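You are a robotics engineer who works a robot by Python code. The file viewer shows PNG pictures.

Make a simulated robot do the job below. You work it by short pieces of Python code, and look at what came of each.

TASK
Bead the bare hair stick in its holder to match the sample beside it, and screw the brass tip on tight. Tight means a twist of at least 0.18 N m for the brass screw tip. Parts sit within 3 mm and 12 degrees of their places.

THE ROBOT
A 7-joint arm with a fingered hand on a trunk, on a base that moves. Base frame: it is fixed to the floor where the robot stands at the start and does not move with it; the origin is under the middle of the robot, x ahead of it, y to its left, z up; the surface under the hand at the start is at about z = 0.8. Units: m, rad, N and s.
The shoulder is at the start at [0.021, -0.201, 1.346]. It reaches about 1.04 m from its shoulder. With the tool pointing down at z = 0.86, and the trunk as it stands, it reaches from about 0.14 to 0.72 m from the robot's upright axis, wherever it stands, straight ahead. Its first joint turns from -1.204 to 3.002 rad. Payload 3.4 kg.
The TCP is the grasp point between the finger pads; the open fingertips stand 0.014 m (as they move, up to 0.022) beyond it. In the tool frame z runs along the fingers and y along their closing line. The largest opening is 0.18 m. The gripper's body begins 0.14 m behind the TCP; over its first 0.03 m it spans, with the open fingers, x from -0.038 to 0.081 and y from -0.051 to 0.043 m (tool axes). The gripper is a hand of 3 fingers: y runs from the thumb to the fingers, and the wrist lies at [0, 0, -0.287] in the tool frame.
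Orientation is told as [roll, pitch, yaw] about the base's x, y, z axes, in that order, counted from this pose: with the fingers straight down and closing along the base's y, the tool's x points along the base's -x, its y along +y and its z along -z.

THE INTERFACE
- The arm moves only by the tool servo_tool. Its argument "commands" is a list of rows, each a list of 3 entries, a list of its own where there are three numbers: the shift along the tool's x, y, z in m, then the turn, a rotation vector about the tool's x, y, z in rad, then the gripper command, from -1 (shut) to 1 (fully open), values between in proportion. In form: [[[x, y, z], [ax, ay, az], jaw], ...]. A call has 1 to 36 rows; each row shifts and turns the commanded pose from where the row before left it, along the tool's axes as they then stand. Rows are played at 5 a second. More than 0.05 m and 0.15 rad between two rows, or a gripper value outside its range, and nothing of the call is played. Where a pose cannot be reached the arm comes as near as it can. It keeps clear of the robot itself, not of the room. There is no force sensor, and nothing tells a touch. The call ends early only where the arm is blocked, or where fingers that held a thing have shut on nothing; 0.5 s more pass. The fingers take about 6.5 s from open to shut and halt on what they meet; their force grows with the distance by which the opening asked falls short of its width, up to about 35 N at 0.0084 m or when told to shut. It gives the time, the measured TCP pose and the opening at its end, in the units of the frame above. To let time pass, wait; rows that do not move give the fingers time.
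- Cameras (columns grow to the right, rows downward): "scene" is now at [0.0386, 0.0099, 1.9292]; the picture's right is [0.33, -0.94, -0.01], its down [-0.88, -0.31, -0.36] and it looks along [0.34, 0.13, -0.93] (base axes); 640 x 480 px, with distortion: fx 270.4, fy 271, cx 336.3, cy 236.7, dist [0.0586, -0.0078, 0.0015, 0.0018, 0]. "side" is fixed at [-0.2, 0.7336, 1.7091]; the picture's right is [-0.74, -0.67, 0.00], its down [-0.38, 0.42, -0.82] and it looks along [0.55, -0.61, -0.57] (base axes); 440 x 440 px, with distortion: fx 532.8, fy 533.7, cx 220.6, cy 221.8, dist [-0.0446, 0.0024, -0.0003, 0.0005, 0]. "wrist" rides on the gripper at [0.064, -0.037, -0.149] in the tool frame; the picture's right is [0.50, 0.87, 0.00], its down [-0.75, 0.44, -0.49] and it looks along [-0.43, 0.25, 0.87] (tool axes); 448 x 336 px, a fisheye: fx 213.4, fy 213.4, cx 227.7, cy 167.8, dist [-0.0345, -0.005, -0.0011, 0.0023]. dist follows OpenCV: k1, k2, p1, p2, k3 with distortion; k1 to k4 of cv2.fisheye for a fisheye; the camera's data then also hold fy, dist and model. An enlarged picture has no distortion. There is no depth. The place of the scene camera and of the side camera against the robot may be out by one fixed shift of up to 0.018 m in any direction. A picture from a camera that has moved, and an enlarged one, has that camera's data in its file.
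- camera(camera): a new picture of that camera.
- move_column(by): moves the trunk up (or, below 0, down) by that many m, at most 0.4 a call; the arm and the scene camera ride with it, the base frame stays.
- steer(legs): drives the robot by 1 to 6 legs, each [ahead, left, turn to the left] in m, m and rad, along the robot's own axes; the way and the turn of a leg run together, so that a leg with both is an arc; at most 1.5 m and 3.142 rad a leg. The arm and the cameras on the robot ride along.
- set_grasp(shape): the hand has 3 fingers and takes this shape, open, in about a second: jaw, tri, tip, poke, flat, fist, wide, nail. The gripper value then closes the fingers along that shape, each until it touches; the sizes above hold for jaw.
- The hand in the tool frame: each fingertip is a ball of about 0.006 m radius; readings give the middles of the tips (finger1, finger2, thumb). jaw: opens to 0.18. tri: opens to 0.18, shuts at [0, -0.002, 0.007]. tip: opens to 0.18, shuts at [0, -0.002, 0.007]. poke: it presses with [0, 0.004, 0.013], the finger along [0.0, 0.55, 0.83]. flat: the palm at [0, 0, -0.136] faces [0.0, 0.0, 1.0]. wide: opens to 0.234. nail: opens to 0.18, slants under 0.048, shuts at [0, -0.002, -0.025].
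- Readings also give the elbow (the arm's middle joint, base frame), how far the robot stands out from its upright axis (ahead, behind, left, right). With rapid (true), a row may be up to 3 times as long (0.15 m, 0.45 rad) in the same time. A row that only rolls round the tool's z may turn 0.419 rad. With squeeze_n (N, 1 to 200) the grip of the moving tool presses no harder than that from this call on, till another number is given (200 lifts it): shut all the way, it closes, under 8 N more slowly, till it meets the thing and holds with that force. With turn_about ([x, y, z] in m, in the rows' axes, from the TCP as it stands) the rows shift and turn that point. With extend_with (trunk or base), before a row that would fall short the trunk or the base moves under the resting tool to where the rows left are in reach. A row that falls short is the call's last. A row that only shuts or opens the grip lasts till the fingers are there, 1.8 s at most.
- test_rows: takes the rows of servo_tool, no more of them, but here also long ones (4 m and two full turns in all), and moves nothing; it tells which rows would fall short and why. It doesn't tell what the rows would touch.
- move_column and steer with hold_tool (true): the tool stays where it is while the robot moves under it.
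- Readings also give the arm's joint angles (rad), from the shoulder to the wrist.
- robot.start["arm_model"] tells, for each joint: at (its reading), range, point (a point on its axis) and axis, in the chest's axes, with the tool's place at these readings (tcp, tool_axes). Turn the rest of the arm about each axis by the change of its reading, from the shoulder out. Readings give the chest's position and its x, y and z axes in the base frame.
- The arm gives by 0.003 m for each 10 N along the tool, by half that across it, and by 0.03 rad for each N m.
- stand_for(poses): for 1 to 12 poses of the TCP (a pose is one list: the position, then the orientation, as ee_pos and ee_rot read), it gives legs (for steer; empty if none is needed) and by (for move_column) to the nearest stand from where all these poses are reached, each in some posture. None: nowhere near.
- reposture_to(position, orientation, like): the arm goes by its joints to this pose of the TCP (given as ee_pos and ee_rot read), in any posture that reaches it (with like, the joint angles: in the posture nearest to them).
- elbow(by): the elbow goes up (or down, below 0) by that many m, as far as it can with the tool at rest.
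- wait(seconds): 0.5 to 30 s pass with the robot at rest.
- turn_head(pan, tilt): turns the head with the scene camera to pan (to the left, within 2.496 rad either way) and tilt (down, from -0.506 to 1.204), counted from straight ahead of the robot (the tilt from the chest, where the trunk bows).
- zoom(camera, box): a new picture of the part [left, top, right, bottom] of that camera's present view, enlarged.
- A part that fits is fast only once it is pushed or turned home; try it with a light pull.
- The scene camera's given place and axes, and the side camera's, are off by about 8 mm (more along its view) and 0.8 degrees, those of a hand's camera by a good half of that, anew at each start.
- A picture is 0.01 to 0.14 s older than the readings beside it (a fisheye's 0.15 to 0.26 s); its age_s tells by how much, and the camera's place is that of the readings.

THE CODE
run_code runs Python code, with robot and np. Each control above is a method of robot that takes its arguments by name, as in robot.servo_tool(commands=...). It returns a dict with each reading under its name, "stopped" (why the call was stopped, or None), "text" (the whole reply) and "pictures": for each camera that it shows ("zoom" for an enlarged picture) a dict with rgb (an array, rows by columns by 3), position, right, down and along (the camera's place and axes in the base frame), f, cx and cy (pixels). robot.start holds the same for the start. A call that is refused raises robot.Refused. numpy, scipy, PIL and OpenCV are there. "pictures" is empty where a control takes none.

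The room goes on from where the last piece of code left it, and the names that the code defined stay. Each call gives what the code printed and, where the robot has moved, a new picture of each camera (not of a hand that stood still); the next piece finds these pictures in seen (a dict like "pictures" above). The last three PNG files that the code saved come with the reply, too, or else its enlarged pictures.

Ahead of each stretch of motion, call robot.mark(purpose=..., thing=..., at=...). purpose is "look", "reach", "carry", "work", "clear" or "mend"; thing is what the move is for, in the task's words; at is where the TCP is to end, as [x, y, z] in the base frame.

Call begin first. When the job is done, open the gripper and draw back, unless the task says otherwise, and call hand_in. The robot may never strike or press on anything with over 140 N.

Request:
begin()

```text
The code runs in /workdir/runs/start0.
time: 0.0
ee_pos: [0.3617, -0.5275, 1.1347]
ee_rot: [0.0, 0.004, 0.0]
finger_gap: 0.18
shape: jaw
fingertips: [[0.0832, 0.0478, 0.0068], [-0.0835, 0.048, 0.0069], [0.0005, -0.0955, 0.0072]]
joint angles: [1.091, 1.723, -0.902, 2.145, 1.728, -1.693, -1.117]
elbow: [0.0009, -0.5846, 1.3752]
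trunk travel left (down, up): [-0.452, 0.091]
robot x, y, heading: [0.0027, 0.0016, -0.001]
stands out: [0.454, 0.257, 0.239, 0.666]
chest position: [0.0033, -0.0085, 1.3455]
chest axes: [[1.0, 0.0, -0.0056], [0.0, 1.0, 0.0063], [0.0056, -0.0063, 1.0]]
head pan, tilt: [0.339, 1.201]
at 0 s; pictures: scene, wrist, side
```

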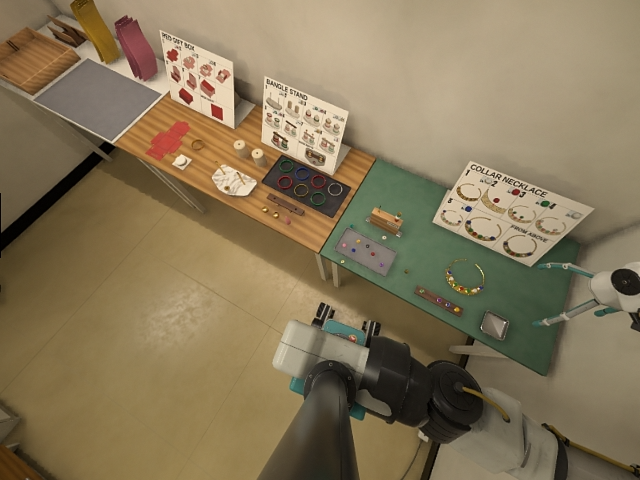

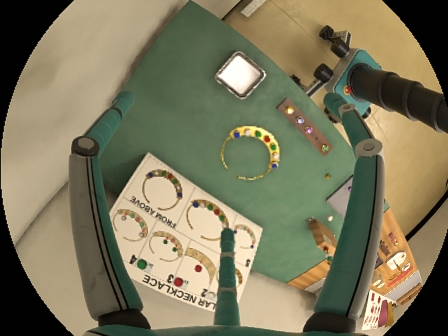

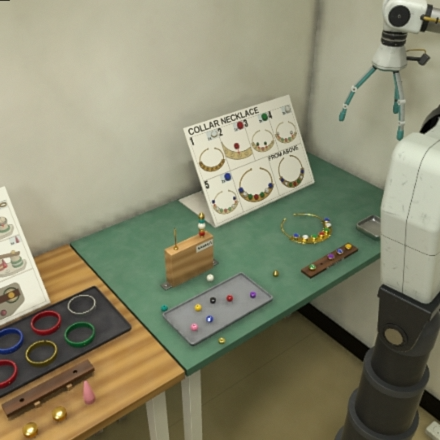

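```python
from PIL import Image
def save(p,n): Image.fromarray(np.asarray(p['rgb']).astype('uint8')).save(n)
z1=robot.zoom(camera='side',box=[150,200,300,350])
z2=robot.zoom(camera='side',box=[155,205,230,280])
z3=robot.zoom(camera='scene',box=[325,195,425,285])
for z in (z1,z2,z3):
    p=z['pictures']['zoom']; print({k:(v if k!='rgb' else v.shape) for k,v in p.items()})
print(z1['text'])
print(robot.start.keys())
print(robot.start['arm_model'])
```

```text
{'position': array([-0.2   ,  0.7336,  1.7091]), 'right': array([-0.7406, -0.6719,  0.    ]), 'down': array([-0.3848,  0.4242, -0.8198]), 'along': array([ 0.5508, -0.6072, -0.5727]), 'f': 1557.9, 'cx': 207.1, 'cy': 63.8, 'age_s': 0.12, 'rgb': (440, 440, 3)}
{'position': array([-0.2   ,  0.7336,  1.7091]), 'right': array([-0.7406, -0.6719,  0.    ]), 'down': array([-0.3848,  0.4242, -0.8198]), 'along': array([ 0.5508, -0.6072, -0.5727]), 'f': 3122.6, 'cx': 385.0, 'cy': 98.4, 'age_s': 0.12, 'rgb': (440, 440, 3)}
{'position': array([0.0386, 0.0099, 1.9292]), 'right': array([ 0.3325, -0.9431, -0.0063]), 'down': array([-0.8794, -0.3076, -0.3633]), 'along': array([ 0.3407,  0.1263, -0.9317]), 'f': 1448.2, 'cx': 114.5, 'cy': 222.5, 'age_s': 0.039, 'rgb': (480, 640, 3)}
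2.92 times; it has an f, cx and cy of its own
dict_keys(['stopped', 'text', 'time', 'ee_pos', 'ee_rot', 'finger_gap', 'shape', 'fingertips', 'joint angles', 'elbow', 'trunk travel left (down, up)', 'robot x, y, heading', 'stands out', 'chest position', 'chest axes', 'head pan, tilt', 'pictures', 'arm_model'])
{'at': [1.09066, 1.72229, -0.90164, 2.14431, 1.72753, -1.69332, -1.11666], 'range': [[-1.15192, 2.96706], [-0.40143, 2.56563], [-2.56563, 2.56563], [0.03491, 2.51327], [-2.86234, 2.86234], [-2.00713, 2.00713], [-3.00197, 3.00197]], 'point': [[0.0185, -0.1176, 0.0013], [0.0185, -0.1925, 0.0018], [0.003, -0.3066, 0.0105], [-0.0018, -0.5765, 0.0372], [0.1128, -0.5555, 0.0564], [0.3571, -0.5094, 0.0867], [0.3574, -0.5101, 0.0317]], 'axis': [[0.0, -1.0, 0.0063], [-0.4609, -0.0055, -0.8874], [-0.134, -0.9881, 0.0758], [-0.1826, 0.0998, 0.9781], [0.8909, 0.4376, 0.1217], [0.4393, -0.8982, 0.014], [0.0057, -0.0128, -0.9999]], 'slides': [False, False, False, False, False, False, False], 'tcp': [0.3588, -0.513, -0.2004], 'tool_axes': [[-1.0, -0.0008, -0.0057], [-0.0007, 0.9999, -0.0128], [0.0057, -0.0128, -0.9999]]}
at 0 s; pictures: 002_zoom.png, 003_zoom.png, 004_zoom.png
```

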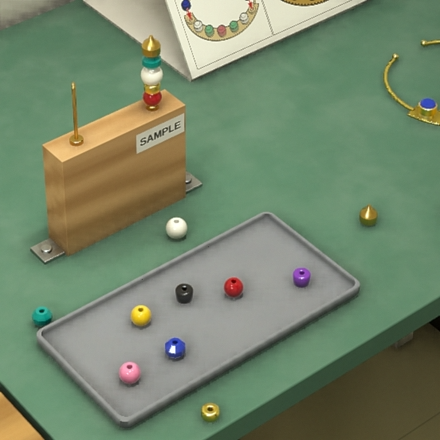

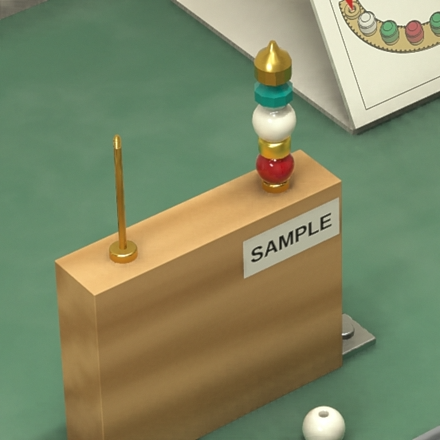

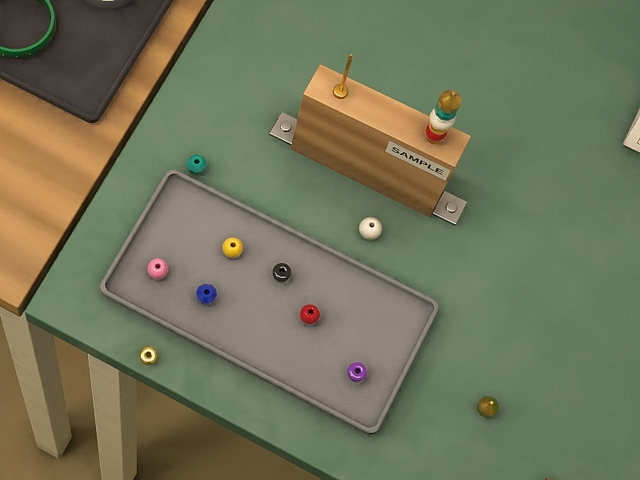

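```python
Z={}
def zz(name,cam,box):
    r=robot.zoom(camera=cam,box=box); Z[name]=r['pictures']['zoom']; return Z[name]
def crop(p,box,s=4):
    im=Image.fromarray(np.asarray(p['rgb']).astype('uint8')).crop(box)
    return im.resize((im.width*s,im.height*s),Image.BICUBIC)
a=zz('side_sample','side',[180,205,220,245])
b=zz('side_stick','side',[155,218,195,258])
c=zz('scene_holder','scene',[367,197,411,230])
```

```text
at 0 s; pictures: 005_zoom.png, 006_zoom.png, 007_zoom.png
```

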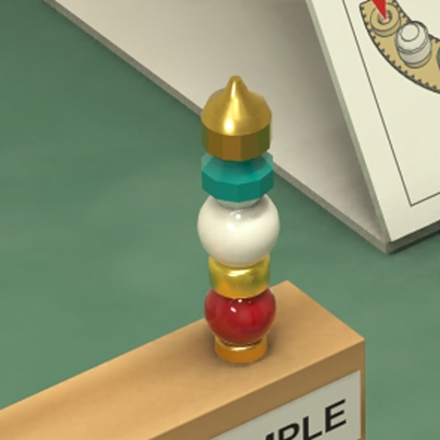

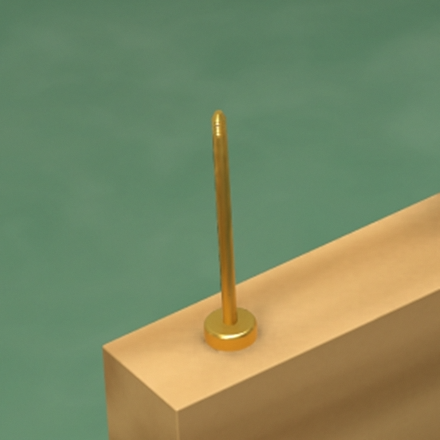

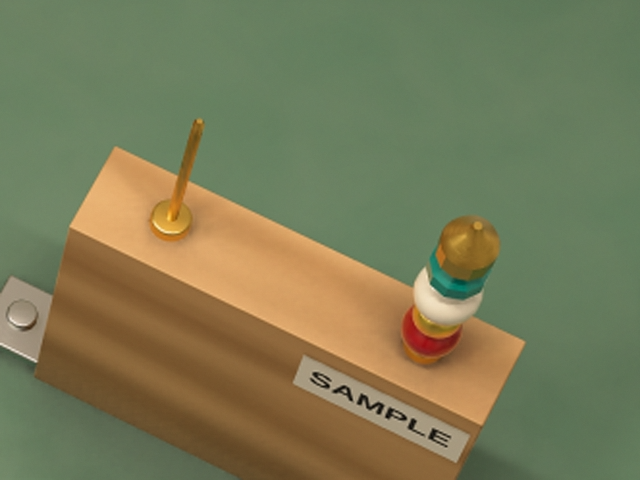

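```python
a=zz('side_a','side',[155,290,205,340])
b=zz('side_b','side',[197,268,247,318])
c=zz('side_c','side',[190,305,240,355])
```

```text
at 0 s; pictures: 008_zoom.png, 009_zoom.png, 010_zoom.png
```

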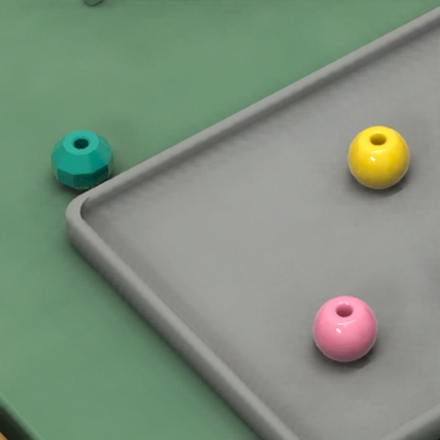

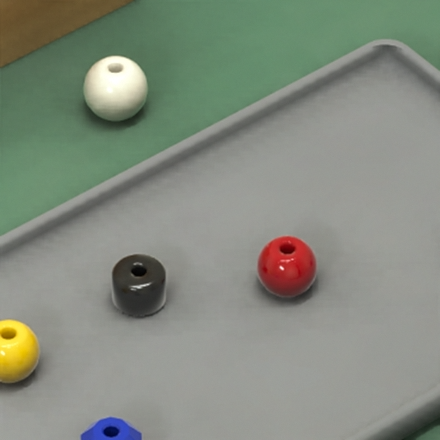

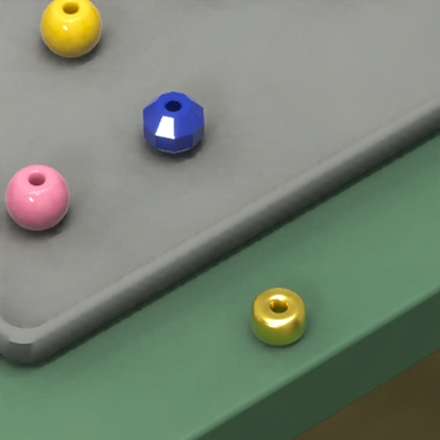

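```python
a=zz('side_d','side',[245,258,290,303])
b=zz('scene_a','scene',[335,220,389,272])
c=zz('scene_b','scene',[368,232,422,278])
```

```text
at 0 s; pictures: 011_zoom.png, 012_zoom.png, 013_zoom.png
```

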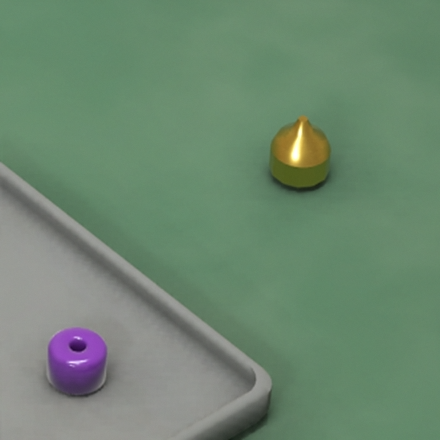

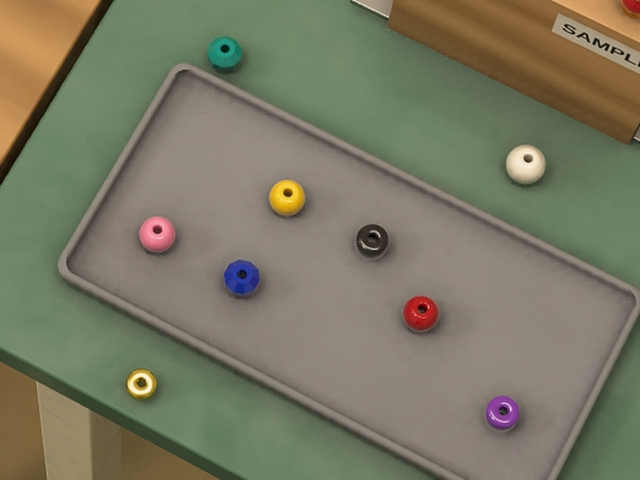

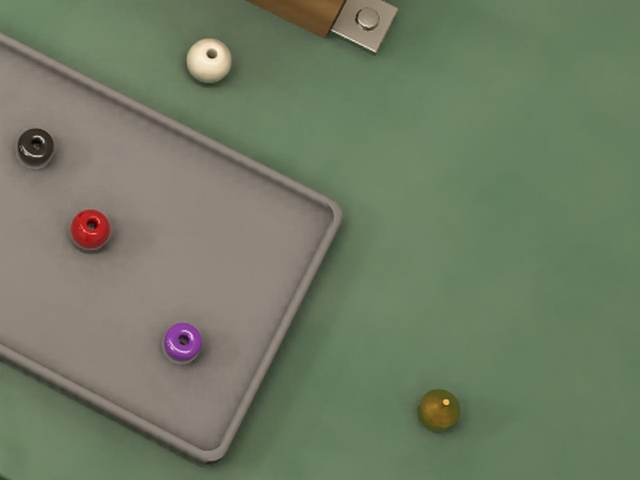

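```python
def ray(p,u,v):
    d=np.array(p['along'])+np.array(p['right'])*(u-p['cx'])/p['f']+np.array(p['down'])*(v-p['cy'])/p.get('fy',p['f'])
    return np.array(p['position'],float), d/np.linalg.norm(d)
def tri(rays):
    A=np.zeros((3,3));b=np.zeros(3)
    for o,d in rays:
        M=np.eye(3)-np.outer(d,d);A+=M;b+=M@o
    x=np.linalg.solve(A,b)
    return x,[np.linalg.norm((np.eye(3)-np.outer(d,d))@(x-o)) for o,d in rays]
def proj(p,X):
    d=np.array(X)-p['position']; z=d@p['along']
    return np.array([p['cx']+p['f']*(d@p['right'])/z, p['cy']+p.get('fy',p['f'])*(d@p['down'])/z])
np.set_printoptions(precision=4,suppress=True,linewidth=150)
obs={
'red':[('side_b',287,267),('scene_a',421,313)],
'white':[('side_b',115.5,88),('scene_a',525.5,164)],
'teal':[('side_a',82,159),('scene_a',225,53)],
'gold':[('side_c',279,316),('scene_a',141.5,384)],
'tip_top':[('side_d',303.5,118),('scene_b',446,402)],
'tip_c':[('side_d',300,162),('scene_b',439,410)],
'yellow':[('side_a',378.5,157),('scene_a',287,198)],
'pink':[('side_a',345,328),('scene_a',157,234)],
'blue':[('side_c',173.5,122),('scene_a',242,278)],
'black':[('side_b',139,285),('scene_a',372,242)],
'purple':[('side_d',77,361),('scene_b',182,343)],
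'stick_top':[('side_stick',219,111),('scene_holder',199,120)],
'collar':[('side_stick',230,323),('scene_holder',172,217)],
'sample_top':[('side_sample',234.5,77),('scene_holder',478,225)],
'h_fl':[('side_stick',177,410),('scene_holder',71,227)],
'h_bl':[('side_stick',103,346),('scene_holder',116,147)],
'h_br':[('side_sample',290,281),('scene_holder',524,343)],
'h_fr':[('side_sample',365,338),('scene_holder',481,425)],
}
P0={}
for k,v in obs.items():
    x,e=tri([ray(Z[n],u,w) for n,u,w in v]); P0[k]=x; print(k,x,np.round(e,4))
for n in Z: print(n,Z[n]['f'],Z[n]['cx'],Z[n]['cy'])
for k,n,w in [('red','side_b',59),('white','side_b',65),('teal','side_a',62),('gold','side_c',54),('tip_c','side_d',61),('stick_top','side_stick',14),('collar','side_stick',52)]:
    print(k,w*((P0[k]-Z[n]['position'])@Z[n]['along'])/Z[n]['f'])
```

```text
red [ 0.4388 -0.0124  0.7867] [0.0059 0.0059]
white [ 0.5305 -0.0388  0.7831] [0.006 0.006]
teal [0.5383 0.1188 0.7822] [0.0057 0.0057]
gold [0.3624 0.1024 0.7816] [0.0054 0.0054]
tip_top [ 0.4132 -0.1702  0.7949] [0.0065 0.0065]
tip_c [ 0.4141 -0.1711  0.7784] [0.0063 0.0063]
yellow [0.4732 0.0659 0.7874] [0.0059 0.0059]
pink [0.4341 0.1193 0.7885] [0.0056 0.0056]
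blue [0.4269 0.0737 0.7872] [0.0057 0.0057]
black [0.4661 0.0203 0.7851] [0.0059 0.0059]
purple [ 0.4041 -0.0623  0.7856] [0.0061 0.0061]
stick_top [0.5919 0.0208 0.9469] [0.005 0.005]
collar [0.5927 0.0202 0.8861] [0.0055 0.0055]
sample_top [ 0.5791 -0.0601  0.9597] [0.0053 0.0053]
h_fl [0.5817 0.0474 0.8826] [0.0056 0.0056]
h_bl [0.6116 0.0424 0.8823] [0.0056 0.0056]
h_br [ 0.5895 -0.0881  0.8819] [0.0056 0.0056]
h_fr [ 0.5598 -0.0828  0.8826] [0.0056 0.0056]
side_sample 5851.8 446.2 184.6
side_stick 5840.0 720.2 42.7
scene_holder 3943.4 -444.7 577.0
side_a 4666.2 576.4 -597.0
side_b 4681.5 207.4 -405.4
side_c 4666.2 269.1 -728.2
side_d 5196.9 -238.4 -352.3
scene_a 2506.1 82.5 154.3
scene_b 2836.2 -291.9 49.0
red 0.01680098976864183
white 0.01946125752490273
teal 0.017416741748492184
gold 0.014167429076286502
tip_c 0.016674588143726368
stick_top 0.0031295394993960117
collar 0.011941463041658273
at 0 s; pictures: none, as the robot has not moved
```

```python
a=zz('side_hand0','side',[320,30,440,150])
b=zz('scene_hand0','scene',[520,250,640,340])
c=zz('w0_a','wrist',[280,150,380,250])
print({k:v for k,v in c.items() if k!='rgb'})
print({k:v for k,v in robot.start['pictures']['wrist'].items() if k!='rgb'})
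print({k:v for k,v in robot.start['pictures']['scene'].items() if k!='rgb'})
```

```text
{'position': array([ 0.2981, -0.5664,  1.2828]), 'right': array([-0.4997,  0.8662,  0.0006]), 'down': array([0.7541, 0.4346, 0.4924]), 'along': array([ 0.4262,  0.2465, -0.8704]), 'f': 625.6, 'cx': -157.5, 'cy': 93.2, 'age_s': 0.203}
{'position': array([ 0.2981, -0.5664,  1.2828]), 'right': array([-0.4997,  0.8662,  0.0006]), 'down': array([0.7541, 0.4346, 0.4924]), 'along': array([ 0.4262,  0.2465, -0.8704]), 'f': 213.4, 'cx': 227.7, 'cy': 167.8, 'fy': 213.4, 'dist': array([-0.0345, -0.005 , -0.0011,  0.0023]), 'model': 'fisheye', 'age_s': 0.203}
{'position': array([0.0386, 0.0099, 1.9292]), 'right': array([ 0.3325, -0.9431, -0.0063]), 'down': array([-0.8794, -0.3076, -0.3633]), 'along': array([ 0.3407,  0.1263, -0.9317]), 'f': 270.4, 'cx': 336.3, 'cy': 236.7, 'fy': 271.0, 'dist': array([ 0.0586, -0.0078,  0.0015,  0.0018,  0.    ]), 'model': 'radial', 'age_s': 0.039}
at 0 s; pictures: 014_zoom.png, 015_zoom.png, 016_zoom.png
```

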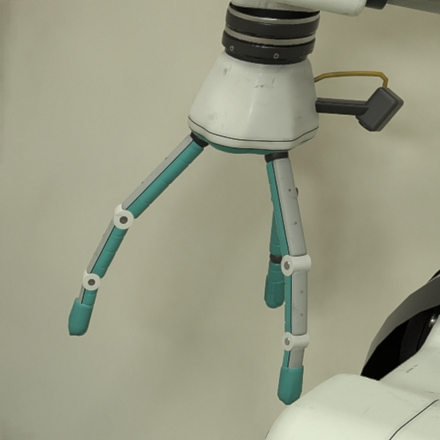

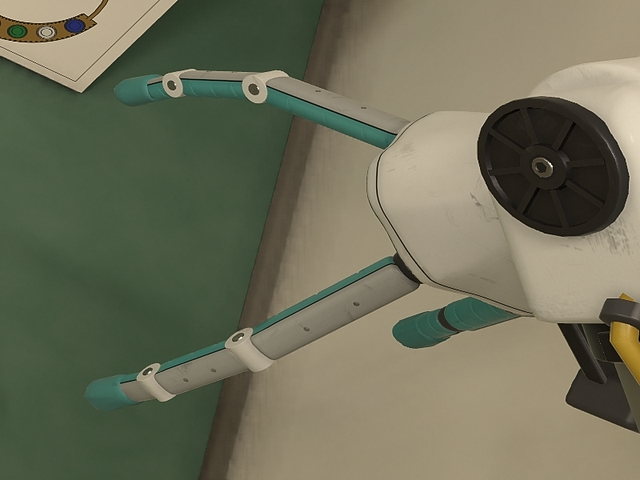

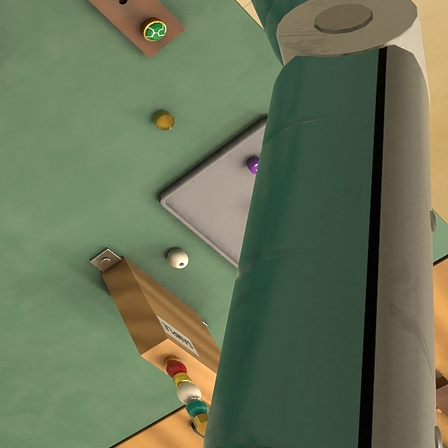

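```python
from scipy.spatial.transform import Rotation as Rot, Slerp
import cv2
R0=np.diag([-1.,1,-1])
def Rof(rpy): return Rot.from_euler('xyz',rpy).as_matrix()@R0
def rpy_of(R): return Rot.from_matrix(R@R0).as_euler('xyz')
def Ryaw(deg): return Rof([0,0,np.radians(deg)])
last=robot.start
ST={}   # picture name -> readings
for n in Z: ST[n]=last
def zz(name,cam,box):
    r=robot.zoom(camera=cam,box=[float(b) for b in box]); Z[name]=r['pictures']['zoom']; Z[name]['cam']=cam; ST[name]=last; return Z[name]
for n in Z: Z[n]['cam']='side' if n.startswith('side') else ('scene' if n.startswith('scene') else 'wrist')
def g_of(gap): return float(np.clip(gap/0.09-1,-1,1))
def rows_from(p0,Ra,poses,gs):
    rows=[];p=np.array(p0,float);R=Ra
    for (q,Q),g in zip(poses,gs):
        rows.append([list(map(float,R.T@(q-p))),list(map(float,Rot.from_matrix(R.T@Q).as_rotvec())),float(g)])
        p,R=np.array(q),Q
    return rows
def ease(n):
    t=np.arange(1,n+1)/n
    return 0.5-0.5*np.cos(np.pi*t)
def bez(pts,s):
    pts=[np.array(p,float) for p in pts]
    while len(pts)>1: pts=[a*(1-s)+b*s for a,b in zip(pts[:-1],pts[1:])]
    return pts[0]
def path(p0,Ra,p1,Rb,n,via=()):
    rv=Rot.from_matrix(Rb@Ra.T).as_rotvec()
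    return [(bez([p0,*via,p1],s),Rot.from_rotvec(rv*s).as_matrix()@Ra) for s in ease(n)]
p0=np.array(last['ee_pos']);Ra=Rof(last['ee_rot'])
print(last['ee_pos'],last['ee_rot'])
poses=[(np.array([0.41,-0.2,1.0]),Ryaw(35)),(np.array([0.439,-0.012,0.9]),Ryaw(70)),(np.array([0.439,-0.012,0.8]),Ryaw(70)),(np.array([0.45,-0.012,0.99]),Ryaw(70)),(np.array([0.592,0.02,0.99]),Ryaw(70)),(np.array([0.592,0.02,0.9]),Ryaw(70)),(np.array([0.592,0.02,0.99]),Ryaw(70)),(np.array([0.362,0.1,0.79]),Ryaw(70)),(np.array([0.538,0.12,0.79]),Ryaw(80))]
print(robot.test_rows(commands=rows_from(p0,Ra,poses,[0]*len(poses)))['text'])
a=zz('w0_b','wrist',[265,90,345,170])
a=zz('w0_f2','wrist',[95,75,155,135])
a=zz('w0_f1','wrist',[305,75,365,135])
a=zz('w0_th','wrist',[198,205,258,265])
a=zz('side_gems','side',[298,228,363,293])
a=zz('scene_gems','scene',[410,278,470,323])
save(Z['w0_b'],'a.png');save(Z['side_gems'],'b.png');save(Z['scene_gems'],'c.png')
```

```text
[0.3617, -0.5275, 1.1347] [0.0, 0.004, 0.0]
every row is in reach
fingertips at the last pose, as now bent (base frame): [[0.476, 0.048, 0.785], [0.505, 0.211, 0.785], [0.632, 0.105, 0.786]]
at 0 s; pictures: scene, wrist, side, a.png, b.png, c.png
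```

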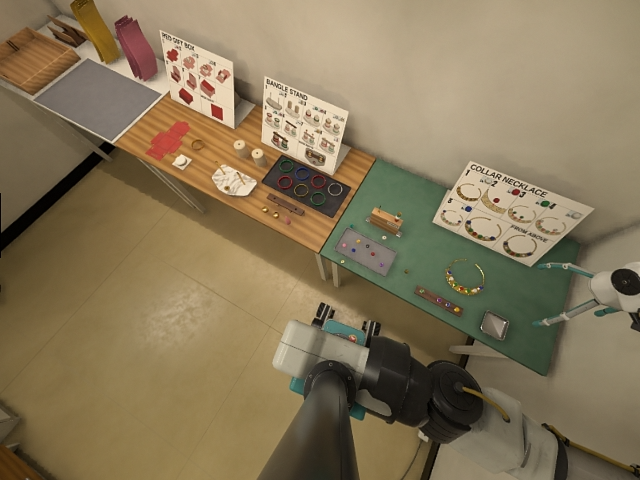

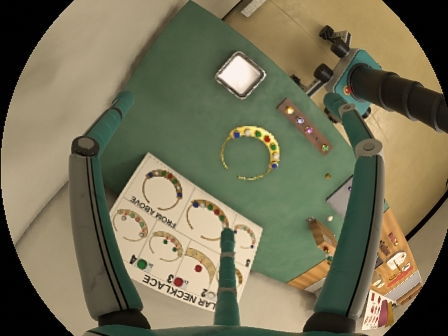

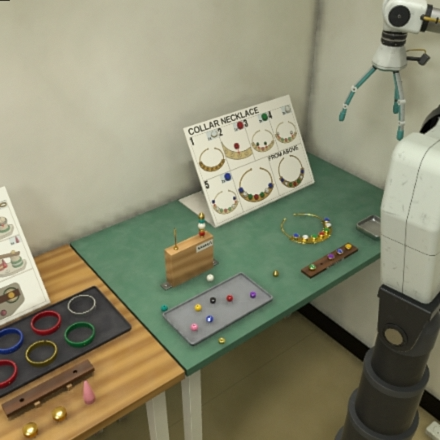

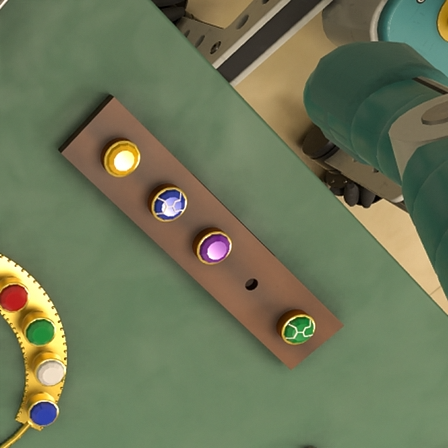

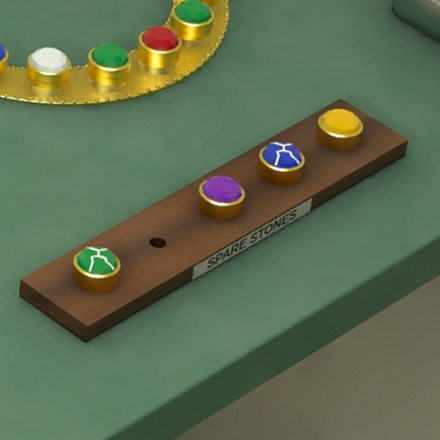

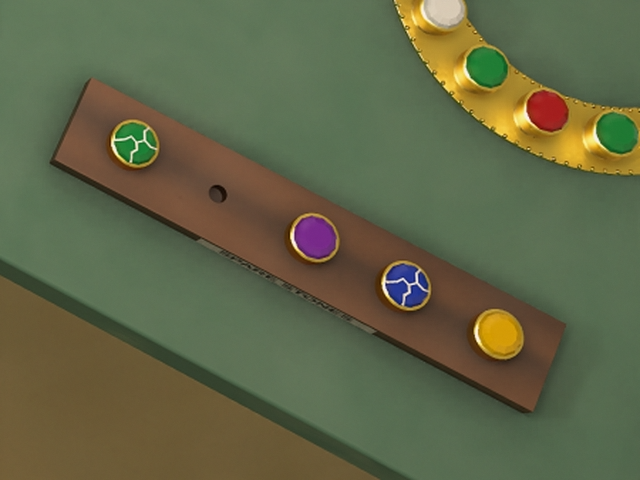

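```python
cmd_p=np.array(last['ee_pos']);cmd_R=Rof(last['ee_rot']);cmd_g=1.0
def show(r):
    print('t',r['time'],'pos',r['ee_pos'],'rot',r['ee_rot'],'gap',r['finger_gap'],'stopped',r['stopped'])
    print(' tips',r['fingertips'],'\n q',r['joint angles'],'base',r['robot x, y, heading'],'chest',r['chest position'])
    print(' meas-cmd mm',np.round((np.array(r['ee_pos'])-cmd_p)*1000,2),'rot mrad',np.round(Rot.from_matrix(Rof(r['ee_rot'])@cmd_R.T).as_rotvec()*1000,1))
def play(poses,gs=None,verbose=True,**kw):
    global cmd_p,cmd_R,cmd_g,last
    if gs is None: gs=cmd_g
    if np.isscalar(gs): gs=[gs]*len(poses)
    r=robot.servo_tool(commands=rows_from(cmd_p,cmd_R,poses,gs),**kw)
    cmd_p,cmd_R=np.array(poses[-1][0]),poses[-1][1];cmd_g=gs[-1];last=r
    if verbose: show(r)
    return r
robot.mark(purpose='reach',thing='red bead',at=[0.439,-0.012,0.80])
r=play(path(cmd_p,cmd_R,[0.43,-0.08,0.99],Ryaw(55),24,via=[[0.40,-0.25,1.10]]),g_of(0.04))
print(r['text'])
```

```text
t 6.2 pos [0.4287, -0.0795, 0.9922] rot [-0.002, 0.001, 0.959] gap 0.0395 stopped None
 tips [[0.0225, 0.0129, 0.0066], [-0.0229, 0.0125, 0.0067], [-0.0002, -0.0259, 0.0071]] 
 q [1.169, 0.688, -1.337, 2.283, 1.309, -1.752, -0.995] base [0.0027, 0.0016, -0.001] chest [0.0045, -0.0042, 1.3444]
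 meas-cmd mm [-1.3  0.5  2.2] rot mrad [-2.  -1.1 -0.9]
time: 6.2
ee_pos: [0.4287, -0.0795, 0.9922]
ee_rot: [-0.002, 0.001, 0.959]
finger_gap: 0.0395
shape: jaw
fingertips: [[0.0225, 0.0129, 0.0066], [-0.0229, 0.0125, 0.0067], [-0.0002, -0.0259, 0.0071]]
joint angles: [1.169, 0.688, -1.337, 2.283, 1.309, -1.752, -0.995]
elbow: [0.3144, -0.4215, 1.2295]
joints allow a turn about the tool's z of: [4.014, -1.92]
trunk travel left (down, up): [-0.452, 0.091]
robot x, y, heading: [0.0027, 0.0016, -0.001]
stands out: [0.496, 0.256, 0.239, 0.5]
chest position: [0.0045, -0.0042, 1.3444]
chest axes: [[1.0, 0.0, -0.0071], [0.0, 1.0, 0.0037], [0.0071, -0.0037, 1.0]]
head pan, tilt: [0.339, 1.201]
at 6 s; pictures: scene, wrist, side
```

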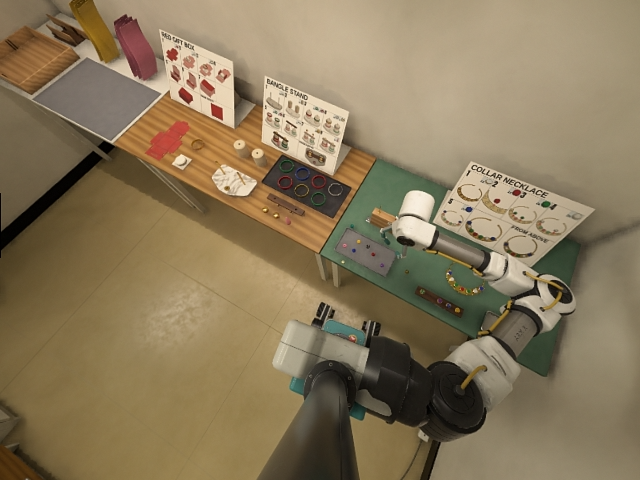

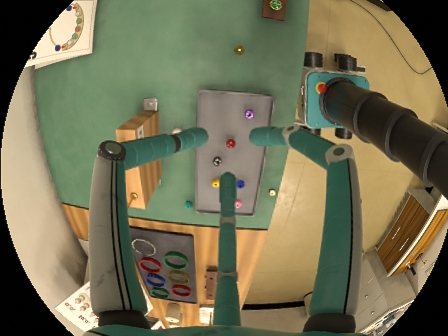

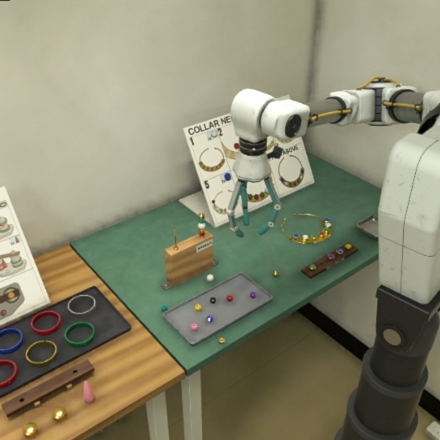

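```python
a=zz('w1_a','wrist',[190,100,280,190])
a=zz('w1_b','wrist',[180,140,280,220])
a=zz('w1_c','wrist',[105,90,175,160])
a=zz('w1_d','wrist',[105,155,175,225])
a=zz('w1_e','wrist',[220,0,295,75])
a=zz('side_hand1','side',[215,170,295,250])
a=zz('scene_hand1','scene',[360,212,424,268])
def mosaic(names,fn,cols=3):
    ims=[Image.fromarray(np.asarray(Z[n]['rgb']).astype('uint8')) if isinstance(n,str) else n for n in names]
    w=max(i.width for i in ims);h=max(i.height for i in ims)
    M=Image.new('RGB',(w*min(cols,len(ims)),h*((len(ims)+cols-1)//cols)))
    for k,i in enumerate(ims): M.paste(i,(w*(k%cols),h*(k//cols)))
    M.save(fn); print(fn,'cell',w,h)
mosaic(['w1_a','w1_b'],'a.png');mosaic(['w1_c','w1_d','w1_e'],'b.png');mosaic(['side_hand1','scene_hand1'],'c.png')
```

```text
a.png cell 448 448
b.png cell 448 448
c.png cell 640 480
at 6 s; pictures: a.png, b.png, c.png
```

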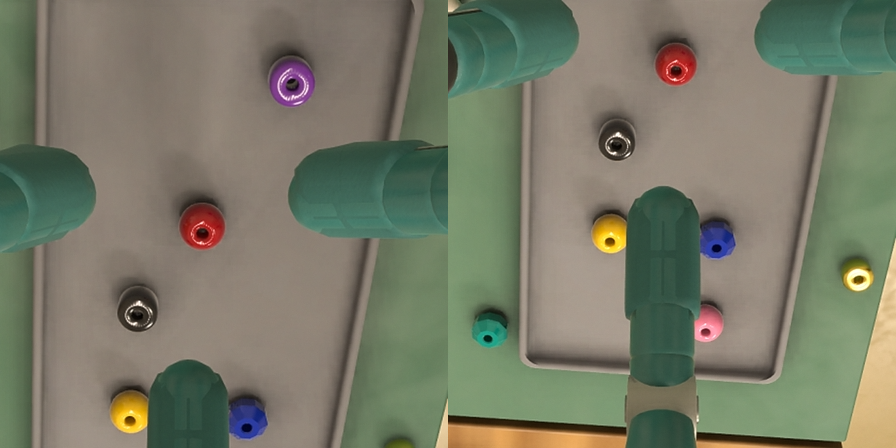

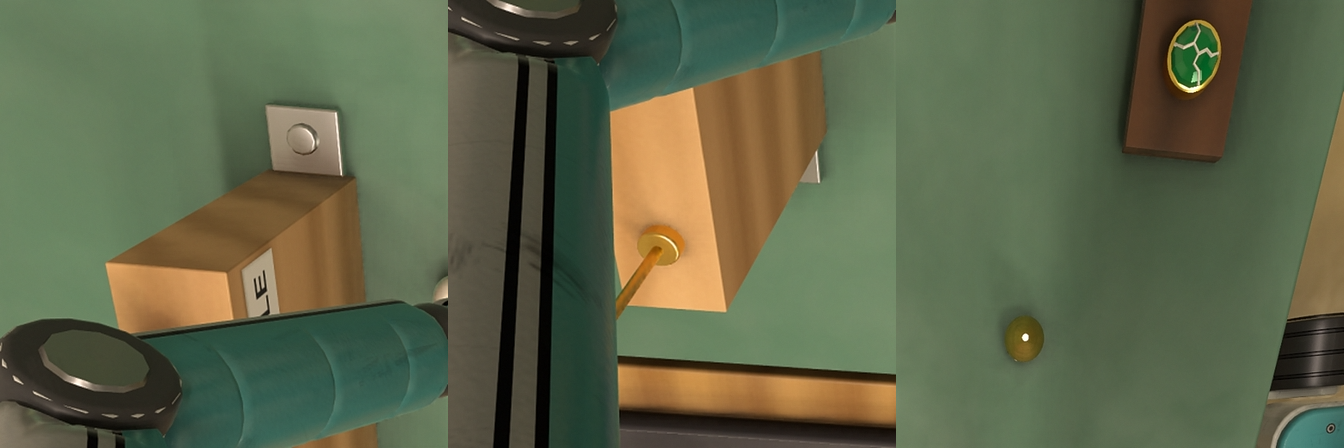

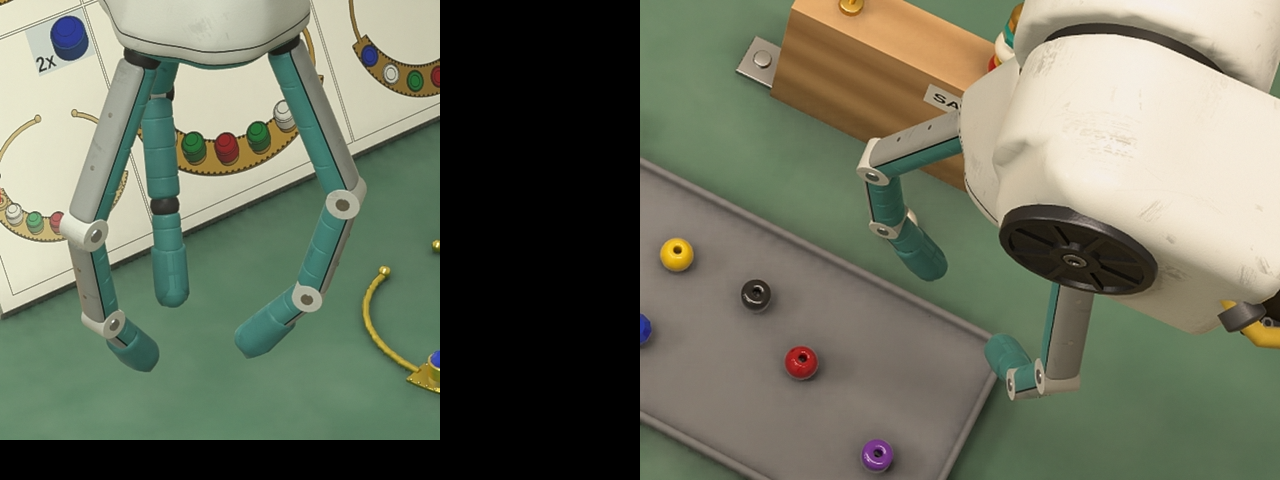

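```python
from scipy.optimize import least_squares
OB=[]
for k,v in obs.items():
    if k=='tip_c': continue
    for n,u,w in v: OB.append((n,k,u,w,1.0))
def add(n,d,s=1.0):
    for k,(u,v) in d.items(): OB.append((n,k,u,v,s))
add('w0_a',{'tip_top':(171,127),'white':(177,258),'h_br':(140,356)},1.5)
add('w0_b',{'g_bl':(290,368),'g_fl':(344,325),'g_br':(62,153),'g_fr':(113,96),'g_hole':(251,284)})
add('side_gems',{'g_bl':(19,281),'g_fl':(86,327),'g_fr':(408,140),'g_br':(339,97),'g_hole':(158,242)})
add('scene_gems',{'g_bl':(91,78),'g_fl':(53,158),'g_br':(566,323),'g_fr':(533,408),'g_hole':(218,193)})
add('w1_e',{'g_bl':(227,149),'g_fl':(324,157),'tip_top':(129,338)},1.5)
add('w1_c',{'h_br':(107,263),'h_fr':(227,273)})
add('w1_d',{'h_fl':(278,311),'collar':(210,248)})
add('w1_a',{'red':(202,226),'purple':(292,80),'black':(138,309)})
add('w1_b',{'teal':(42,329),'gold':(410,275),'pink':(257,323),'yellow':(161.5,233),'blue':(269,240)})
add('w1_a',{'F0':(325,193),'F2':(60,192),'F1':(188,394)},5)
add('side_hand1',{'F0':(250,343),'F1':(144,357),'F2':(173,293)},3)
add('scene_hand1',{'F0':(358,348),'F1':(294,267)},3)
add('scene_hand1',{'yellow':(37,254),'black':(116,296),'red':(161,362),'purple':(237,455)})
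add('side_hand0',{'F0':(288,393),'F1':(77,326),'F2':(273,298)},3)
add('scene_hand0',{'F0':(101,396),'F1':(127,93),'F2':(407,334)},4)
CAMS=['side','scene','wrist']
def axes(p): return np.stack([p['right'],p['down'],p['along']],1)
def corr(p,c,e=None,piv=None):
    A=axes(p);o=np.array(p['position'])+A@c[:3];A=A@Rot.from_rotvec(c[3:6]).as_matrix()
    if e is not None:
        Q=Rot.from_rotvec(e[3:]).as_matrix();A=Q@A;o=piv+Q@(o-piv)+e[:3]
    q={k:p[k] for k in ('f','cx','cy')};q.update(position=o,right=A[:,0],down=A[:,1],along=A[:,2]);return q
def BA(verbose=True):
    global CAL,P,EPS
    names=sorted({o[1] for o in OB if o[1][0] not in 'F'})
    keys=sorted({(Z[o[0]]['cam'],ST[o[0]]['time']) for o in OB if Z[o[0]]['cam']!='side'})
    X0=[]
    for k in names:
        rs=[ray(Z[o[0]],o[2],o[3]) for o in OB if o[1]==k]; X0.append(tri(rs)[0])
    x0=np.concatenate([np.zeros(18),np.zeros(6*len(keys)),np.ravel(X0)])
    def un(x): return dict(zip(CAMS,x[:18].reshape(3,6))),dict(zip(keys,x[18:18+6*len(keys)].reshape(-1,6))),dict(zip(names,x[18+6*len(keys):].reshape(-1,3)))
    def f(x):
        C,E,X=un(x);res=[];cache={}
        for n,k,u,v,s in OB:
            st=ST[n];cam=Z[n]['cam']
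            if n not in cache: cache[n]=corr(Z[n],C[cam],E.get((cam,st['time'])),np.array(st['ee_pos']) if cam=='wrist' else Z[n]['position'])
            Xk=np.array(st['ee_pos'])+Rof(st['ee_rot'])@np.array(st['fingertips'][int(k[1])]) if k[0]=='F' else X[k]
            res+=list((proj(cache[n],Xk)-[u,v])/s)
        for cam in CAMS:
            a,b=(0.004,0.007) if cam=='wrist' else (0.012,0.012)
            res+=list(C[cam][:3]/a)+list(C[cam][3:]/b)
        for k in keys: res+=list(E[k][:3]/0.0003)+list(E[k][3:]/0.0008)
        return np.array(res)
    s=least_squares(f,x0,loss='soft_l1',f_scale=2.0,x_scale=0.001)
    CAL,EPS,P=un(s.x);res=f(s.x)
    sd=np.sqrt(np.diag(np.linalg.inv(s.jac.T@s.jac)));Cs,_,Ps=un(sd)
    if verbose:
        for c in CAMS: print(c,np.round(CAL[c]*1000,2),'+-',np.round(Cs[c]*1000,2))
        for k in keys: print(k,np.round(EPS[k]*1000,2))
        for k in names:
            if not k.startswith('g_'): print(k,P[k],np.round(Ps[k]*1000,2))
        for i,o in enumerate(OB):
            if np.abs(res[2*i:2*i+2]).max()>1.8: print('res',o,res[2*i:2*i+2]*o[4])
        print('rms',np.sqrt(np.mean(res[:2*len(OB)]**2)))
BA()
```

```text
side [  8.26 -15.55   9.45  -2.4    4.18  -1.02] +- [4.7  4.26 2.85 3.2  3.74 2.39]
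scene [ 16.48  -0.61   1.05   3.65 -11.01  -1.3 ] +- [3.94 4.37 2.25 4.01 3.77 2.08]
wrist [ 0.21  2.98 -5.14  8.75 -1.89 -9.67] +- [0.75 0.82 0.82 3.25 2.23 3.1 ]
('scene', 0.0) [ 0.01 -0.01 -0.01 -0.03 -0.1   0.06]
('scene', 6.2) [-0.01  0.01  0.    0.07  0.1  -0.04]
('wrist', 0.0) [-0.1   0.05 -0.01  0.07  0.22  0.45]
('wrist', 6.2) [ 0.1   0.05  0.04  0.02 -0.25 -0.37]
black [0.4574 0.0166 0.8102] [0.69 0.82 1.21]
blue [0.4193 0.0685 0.8117] [0.67 0.85 1.24]
collar [0.5814 0.0159 0.9089] [0.73 0.86 1.22]
gold [0.3564 0.0964 0.8056] [0.66 0.82 1.25]
h_bl [0.5999 0.0379 0.9053] [0.84 0.95 1.37]
h_br [ 0.5779 -0.0896  0.9053] [0.79 0.73 1.14]
h_fl [0.5707 0.0427 0.9055] [0.71 0.88 1.24]
h_fr [ 0.549  -0.0846  0.9056] [0.71 0.67 1.08]
pink [0.4268 0.113  0.8125] [0.69 0.93 1.3 ]
purple [ 0.3971 -0.0646  0.8101] [0.65 0.63 1.12]
red [ 0.4308 -0.0154  0.8116] [0.66 0.73 1.16]
sample_top [ 0.5683 -0.063   0.9808] [0.77 0.71 1.16]
stick_top [0.581  0.0161 0.9681] [0.81 0.81 1.29]
teal [0.5281 0.113  0.8073] [0.81 1.1  1.44]
tip_top [ 0.4058 -0.1699  0.8196] [0.77 0.61 1.16]
white [ 0.5202 -0.0411  0.8085] [0.94 0.94 1.34]
yellow [0.465  0.0609 0.8119] [0.7  0.89 1.27]
rms 0.4448995769954302
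at 6 s; pictures: none, as the robot has not moved
```

```python
def sync():
    global cmd_p,cmd_R
    cmd_p=np.array(last['ee_pos']);cmd_R=Rof(last['ee_rot'])
def cam_now(cam):
    p=dict(robot.camera(camera=cam)['pictures'][cam]);return p
def pix(p,cam,X):
    q=corr(p,CAL[cam]);d=axes(q).T@(np.array(X)-q['position'])
    K=np.array([[p['f'],0,p['cx']],[0,p['fy'],p['cy']],[0,0,1.]])
    if p['model']=='fisheye': return cv2.fisheye.projectPoints(d.reshape(1,1,3),np.zeros(3),np.zeros(3),K,np.array(p['dist'],float))[0].ravel()
    return cv2.projectPoints(d.reshape(1,1,3),np.zeros(3),np.zeros(3),K,np.array(p['dist'],float))[0].ravel()
def zat(name,cam,X,half):
    p=last['pictures'][cam] if cam in last['pictures'] else cam_now(cam)
    u,v=pix(p,cam,X);H,W=p['rgb'].shape[:2]
    u=np.clip(u,half,W-half);v=np.clip(v,half,H-half)
    return zz(name,cam,[u-half,v-half,u+half,v+half])
def cz(n): return corr(Z[n],CAL[Z[n]['cam']])
def tips(st=None):
    st=st or last
    return np.array(st['ee_pos'])+np.array(st['fingertips'])@Rof(st['ee_rot']).T
sync()
robot.mark(purpose='reach',thing='red bead',at=[0.431,-0.0154,0.8186])
r=play(path(cmd_p,cmd_R,[0.4308,-0.0154,0.85],Ryaw(60),12,via=[[0.4308,-0.0154,0.92]]),g_of(0.028))
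zat('w2_a','wrist',P['red']+[0,0,0.01],37);zat('w2_b','wrist',P['yellow'],50);zat('w2_c','wrist',P['purple'],37);zat('w2_d','wrist',P['white'],37);zat('w2_e','wrist',P['gold'],37);zat('w2_f','wrist',P['collar']+[0,0,0.03],50)
zat('side_2','side',P['red']+[0,0,0.02],30);zat('scene_2','scene',P['red']+[0,0,0.02],25)
mosaic(['w2_a','w2_b','w2_c'],'a.png');mosaic(['w2_d','w2_e','w2_f'],'b.png');mosaic(['side_2','scene_2'],'c.png')
def pred(n):
    H,W=Z[n]['rgb'].shape[:2];out={}
    for k,X in list(P.items())+[('F%d'%i,t) for i,t in enumerate(tips(ST[n]))]:
        u=proj(cz(n),X)
        if 0<u[0]<W and 0<u[1]<H: out[k]=tuple(float(x) for x in np.round(u,1))
    print(n,'f',Z[n]['f'],out)
for n in ['w2_a','w2_b','w2_c','w2_d','w2_e','w2_f','side_2','scene_2']: pred(n)
```

```text
t 9.1 pos [0.4311, -0.0143, 0.8498] rot [-0.001, -0.003, 1.046] gap 0.0284 stopped None
 tips [[0.0183, 0.0101, 0.0068], [-0.018, 0.0102, 0.0068], [-0.0003, -0.0204, 0.0064]] 
 q [1.0, 0.511, -1.539, 2.04, 1.007, -1.573, -1.096] base [0.0027, 0.0016, -0.001] chest [0.0056, -0.0049, 1.3463]
 meas-cmd mm [ 0.3  1.1 -0.2] rot mrad [ 2.1 -2.4 -1.2]
a.png cell 448 448
b.png cell 448 448
c.png cell 640 480
w2_a f 1233.6 {'black': (73.5, 373.2), 'red': (223.3, 208.1), 'F0': (349.4, 224.9), 'F1': (218.3, 418.8), 'F2': (93.0, 229.8)}
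w2_b f 860.2 {'black': (258.7, 65.6), 'blue': (401.5, 229.7), 'pink': (373.2, 344.4), 'teal': (50.7, 329.1), 'yellow': (239.3, 207.4), 'F1': (359.7, 97.4)}
w2_c f 992.8 {'purple': (201.8, 253.4)}
w2_d f 906.9 {'white': (259.2, 252.4)}
w2_e f 1068.4 {'gold': (199.3, 200.4)}
w2_f f 222.1 {'collar': (227.2, 44.8), 'h_bl': (222.6, 63.9), 'h_fl': (269.2, 69.2), 'stick_top': (72.0, 168.0), 'teal': (396.1, 37.6), 'yellow': (444.8, 6.2)}
side_2 f 3901.2 {'black': (96.3, 279.1), 'blue': (73.4, 414.7), 'purple': (390.0, 239.3), 'red': (219.3, 264.1), 'white': (76.4, 115.1), 'F0': (280.0, 204.0), 'F1': (175.4, 226.8), 'F2': (197.2, 155.3)}
scene_2 f 2605.9 {'black': (264.4, 179.4), 'blue': (129.3, 217.3), 'gold': (24.8, 328.2), 'pink': (41.4, 171.0), 'purple': (399.7, 359.0), 'red': (315.4, 253.8), 'white': (424.8, 98.4), 'yellow': (176.6, 132.9), 'F0': (333.1, 275.4), 'F1': (276.0, 215.0), 'F2': (354.9, 200.9)}
at 9 s; pictures: scene, wrist, side, a.png, b.png, c.png
```

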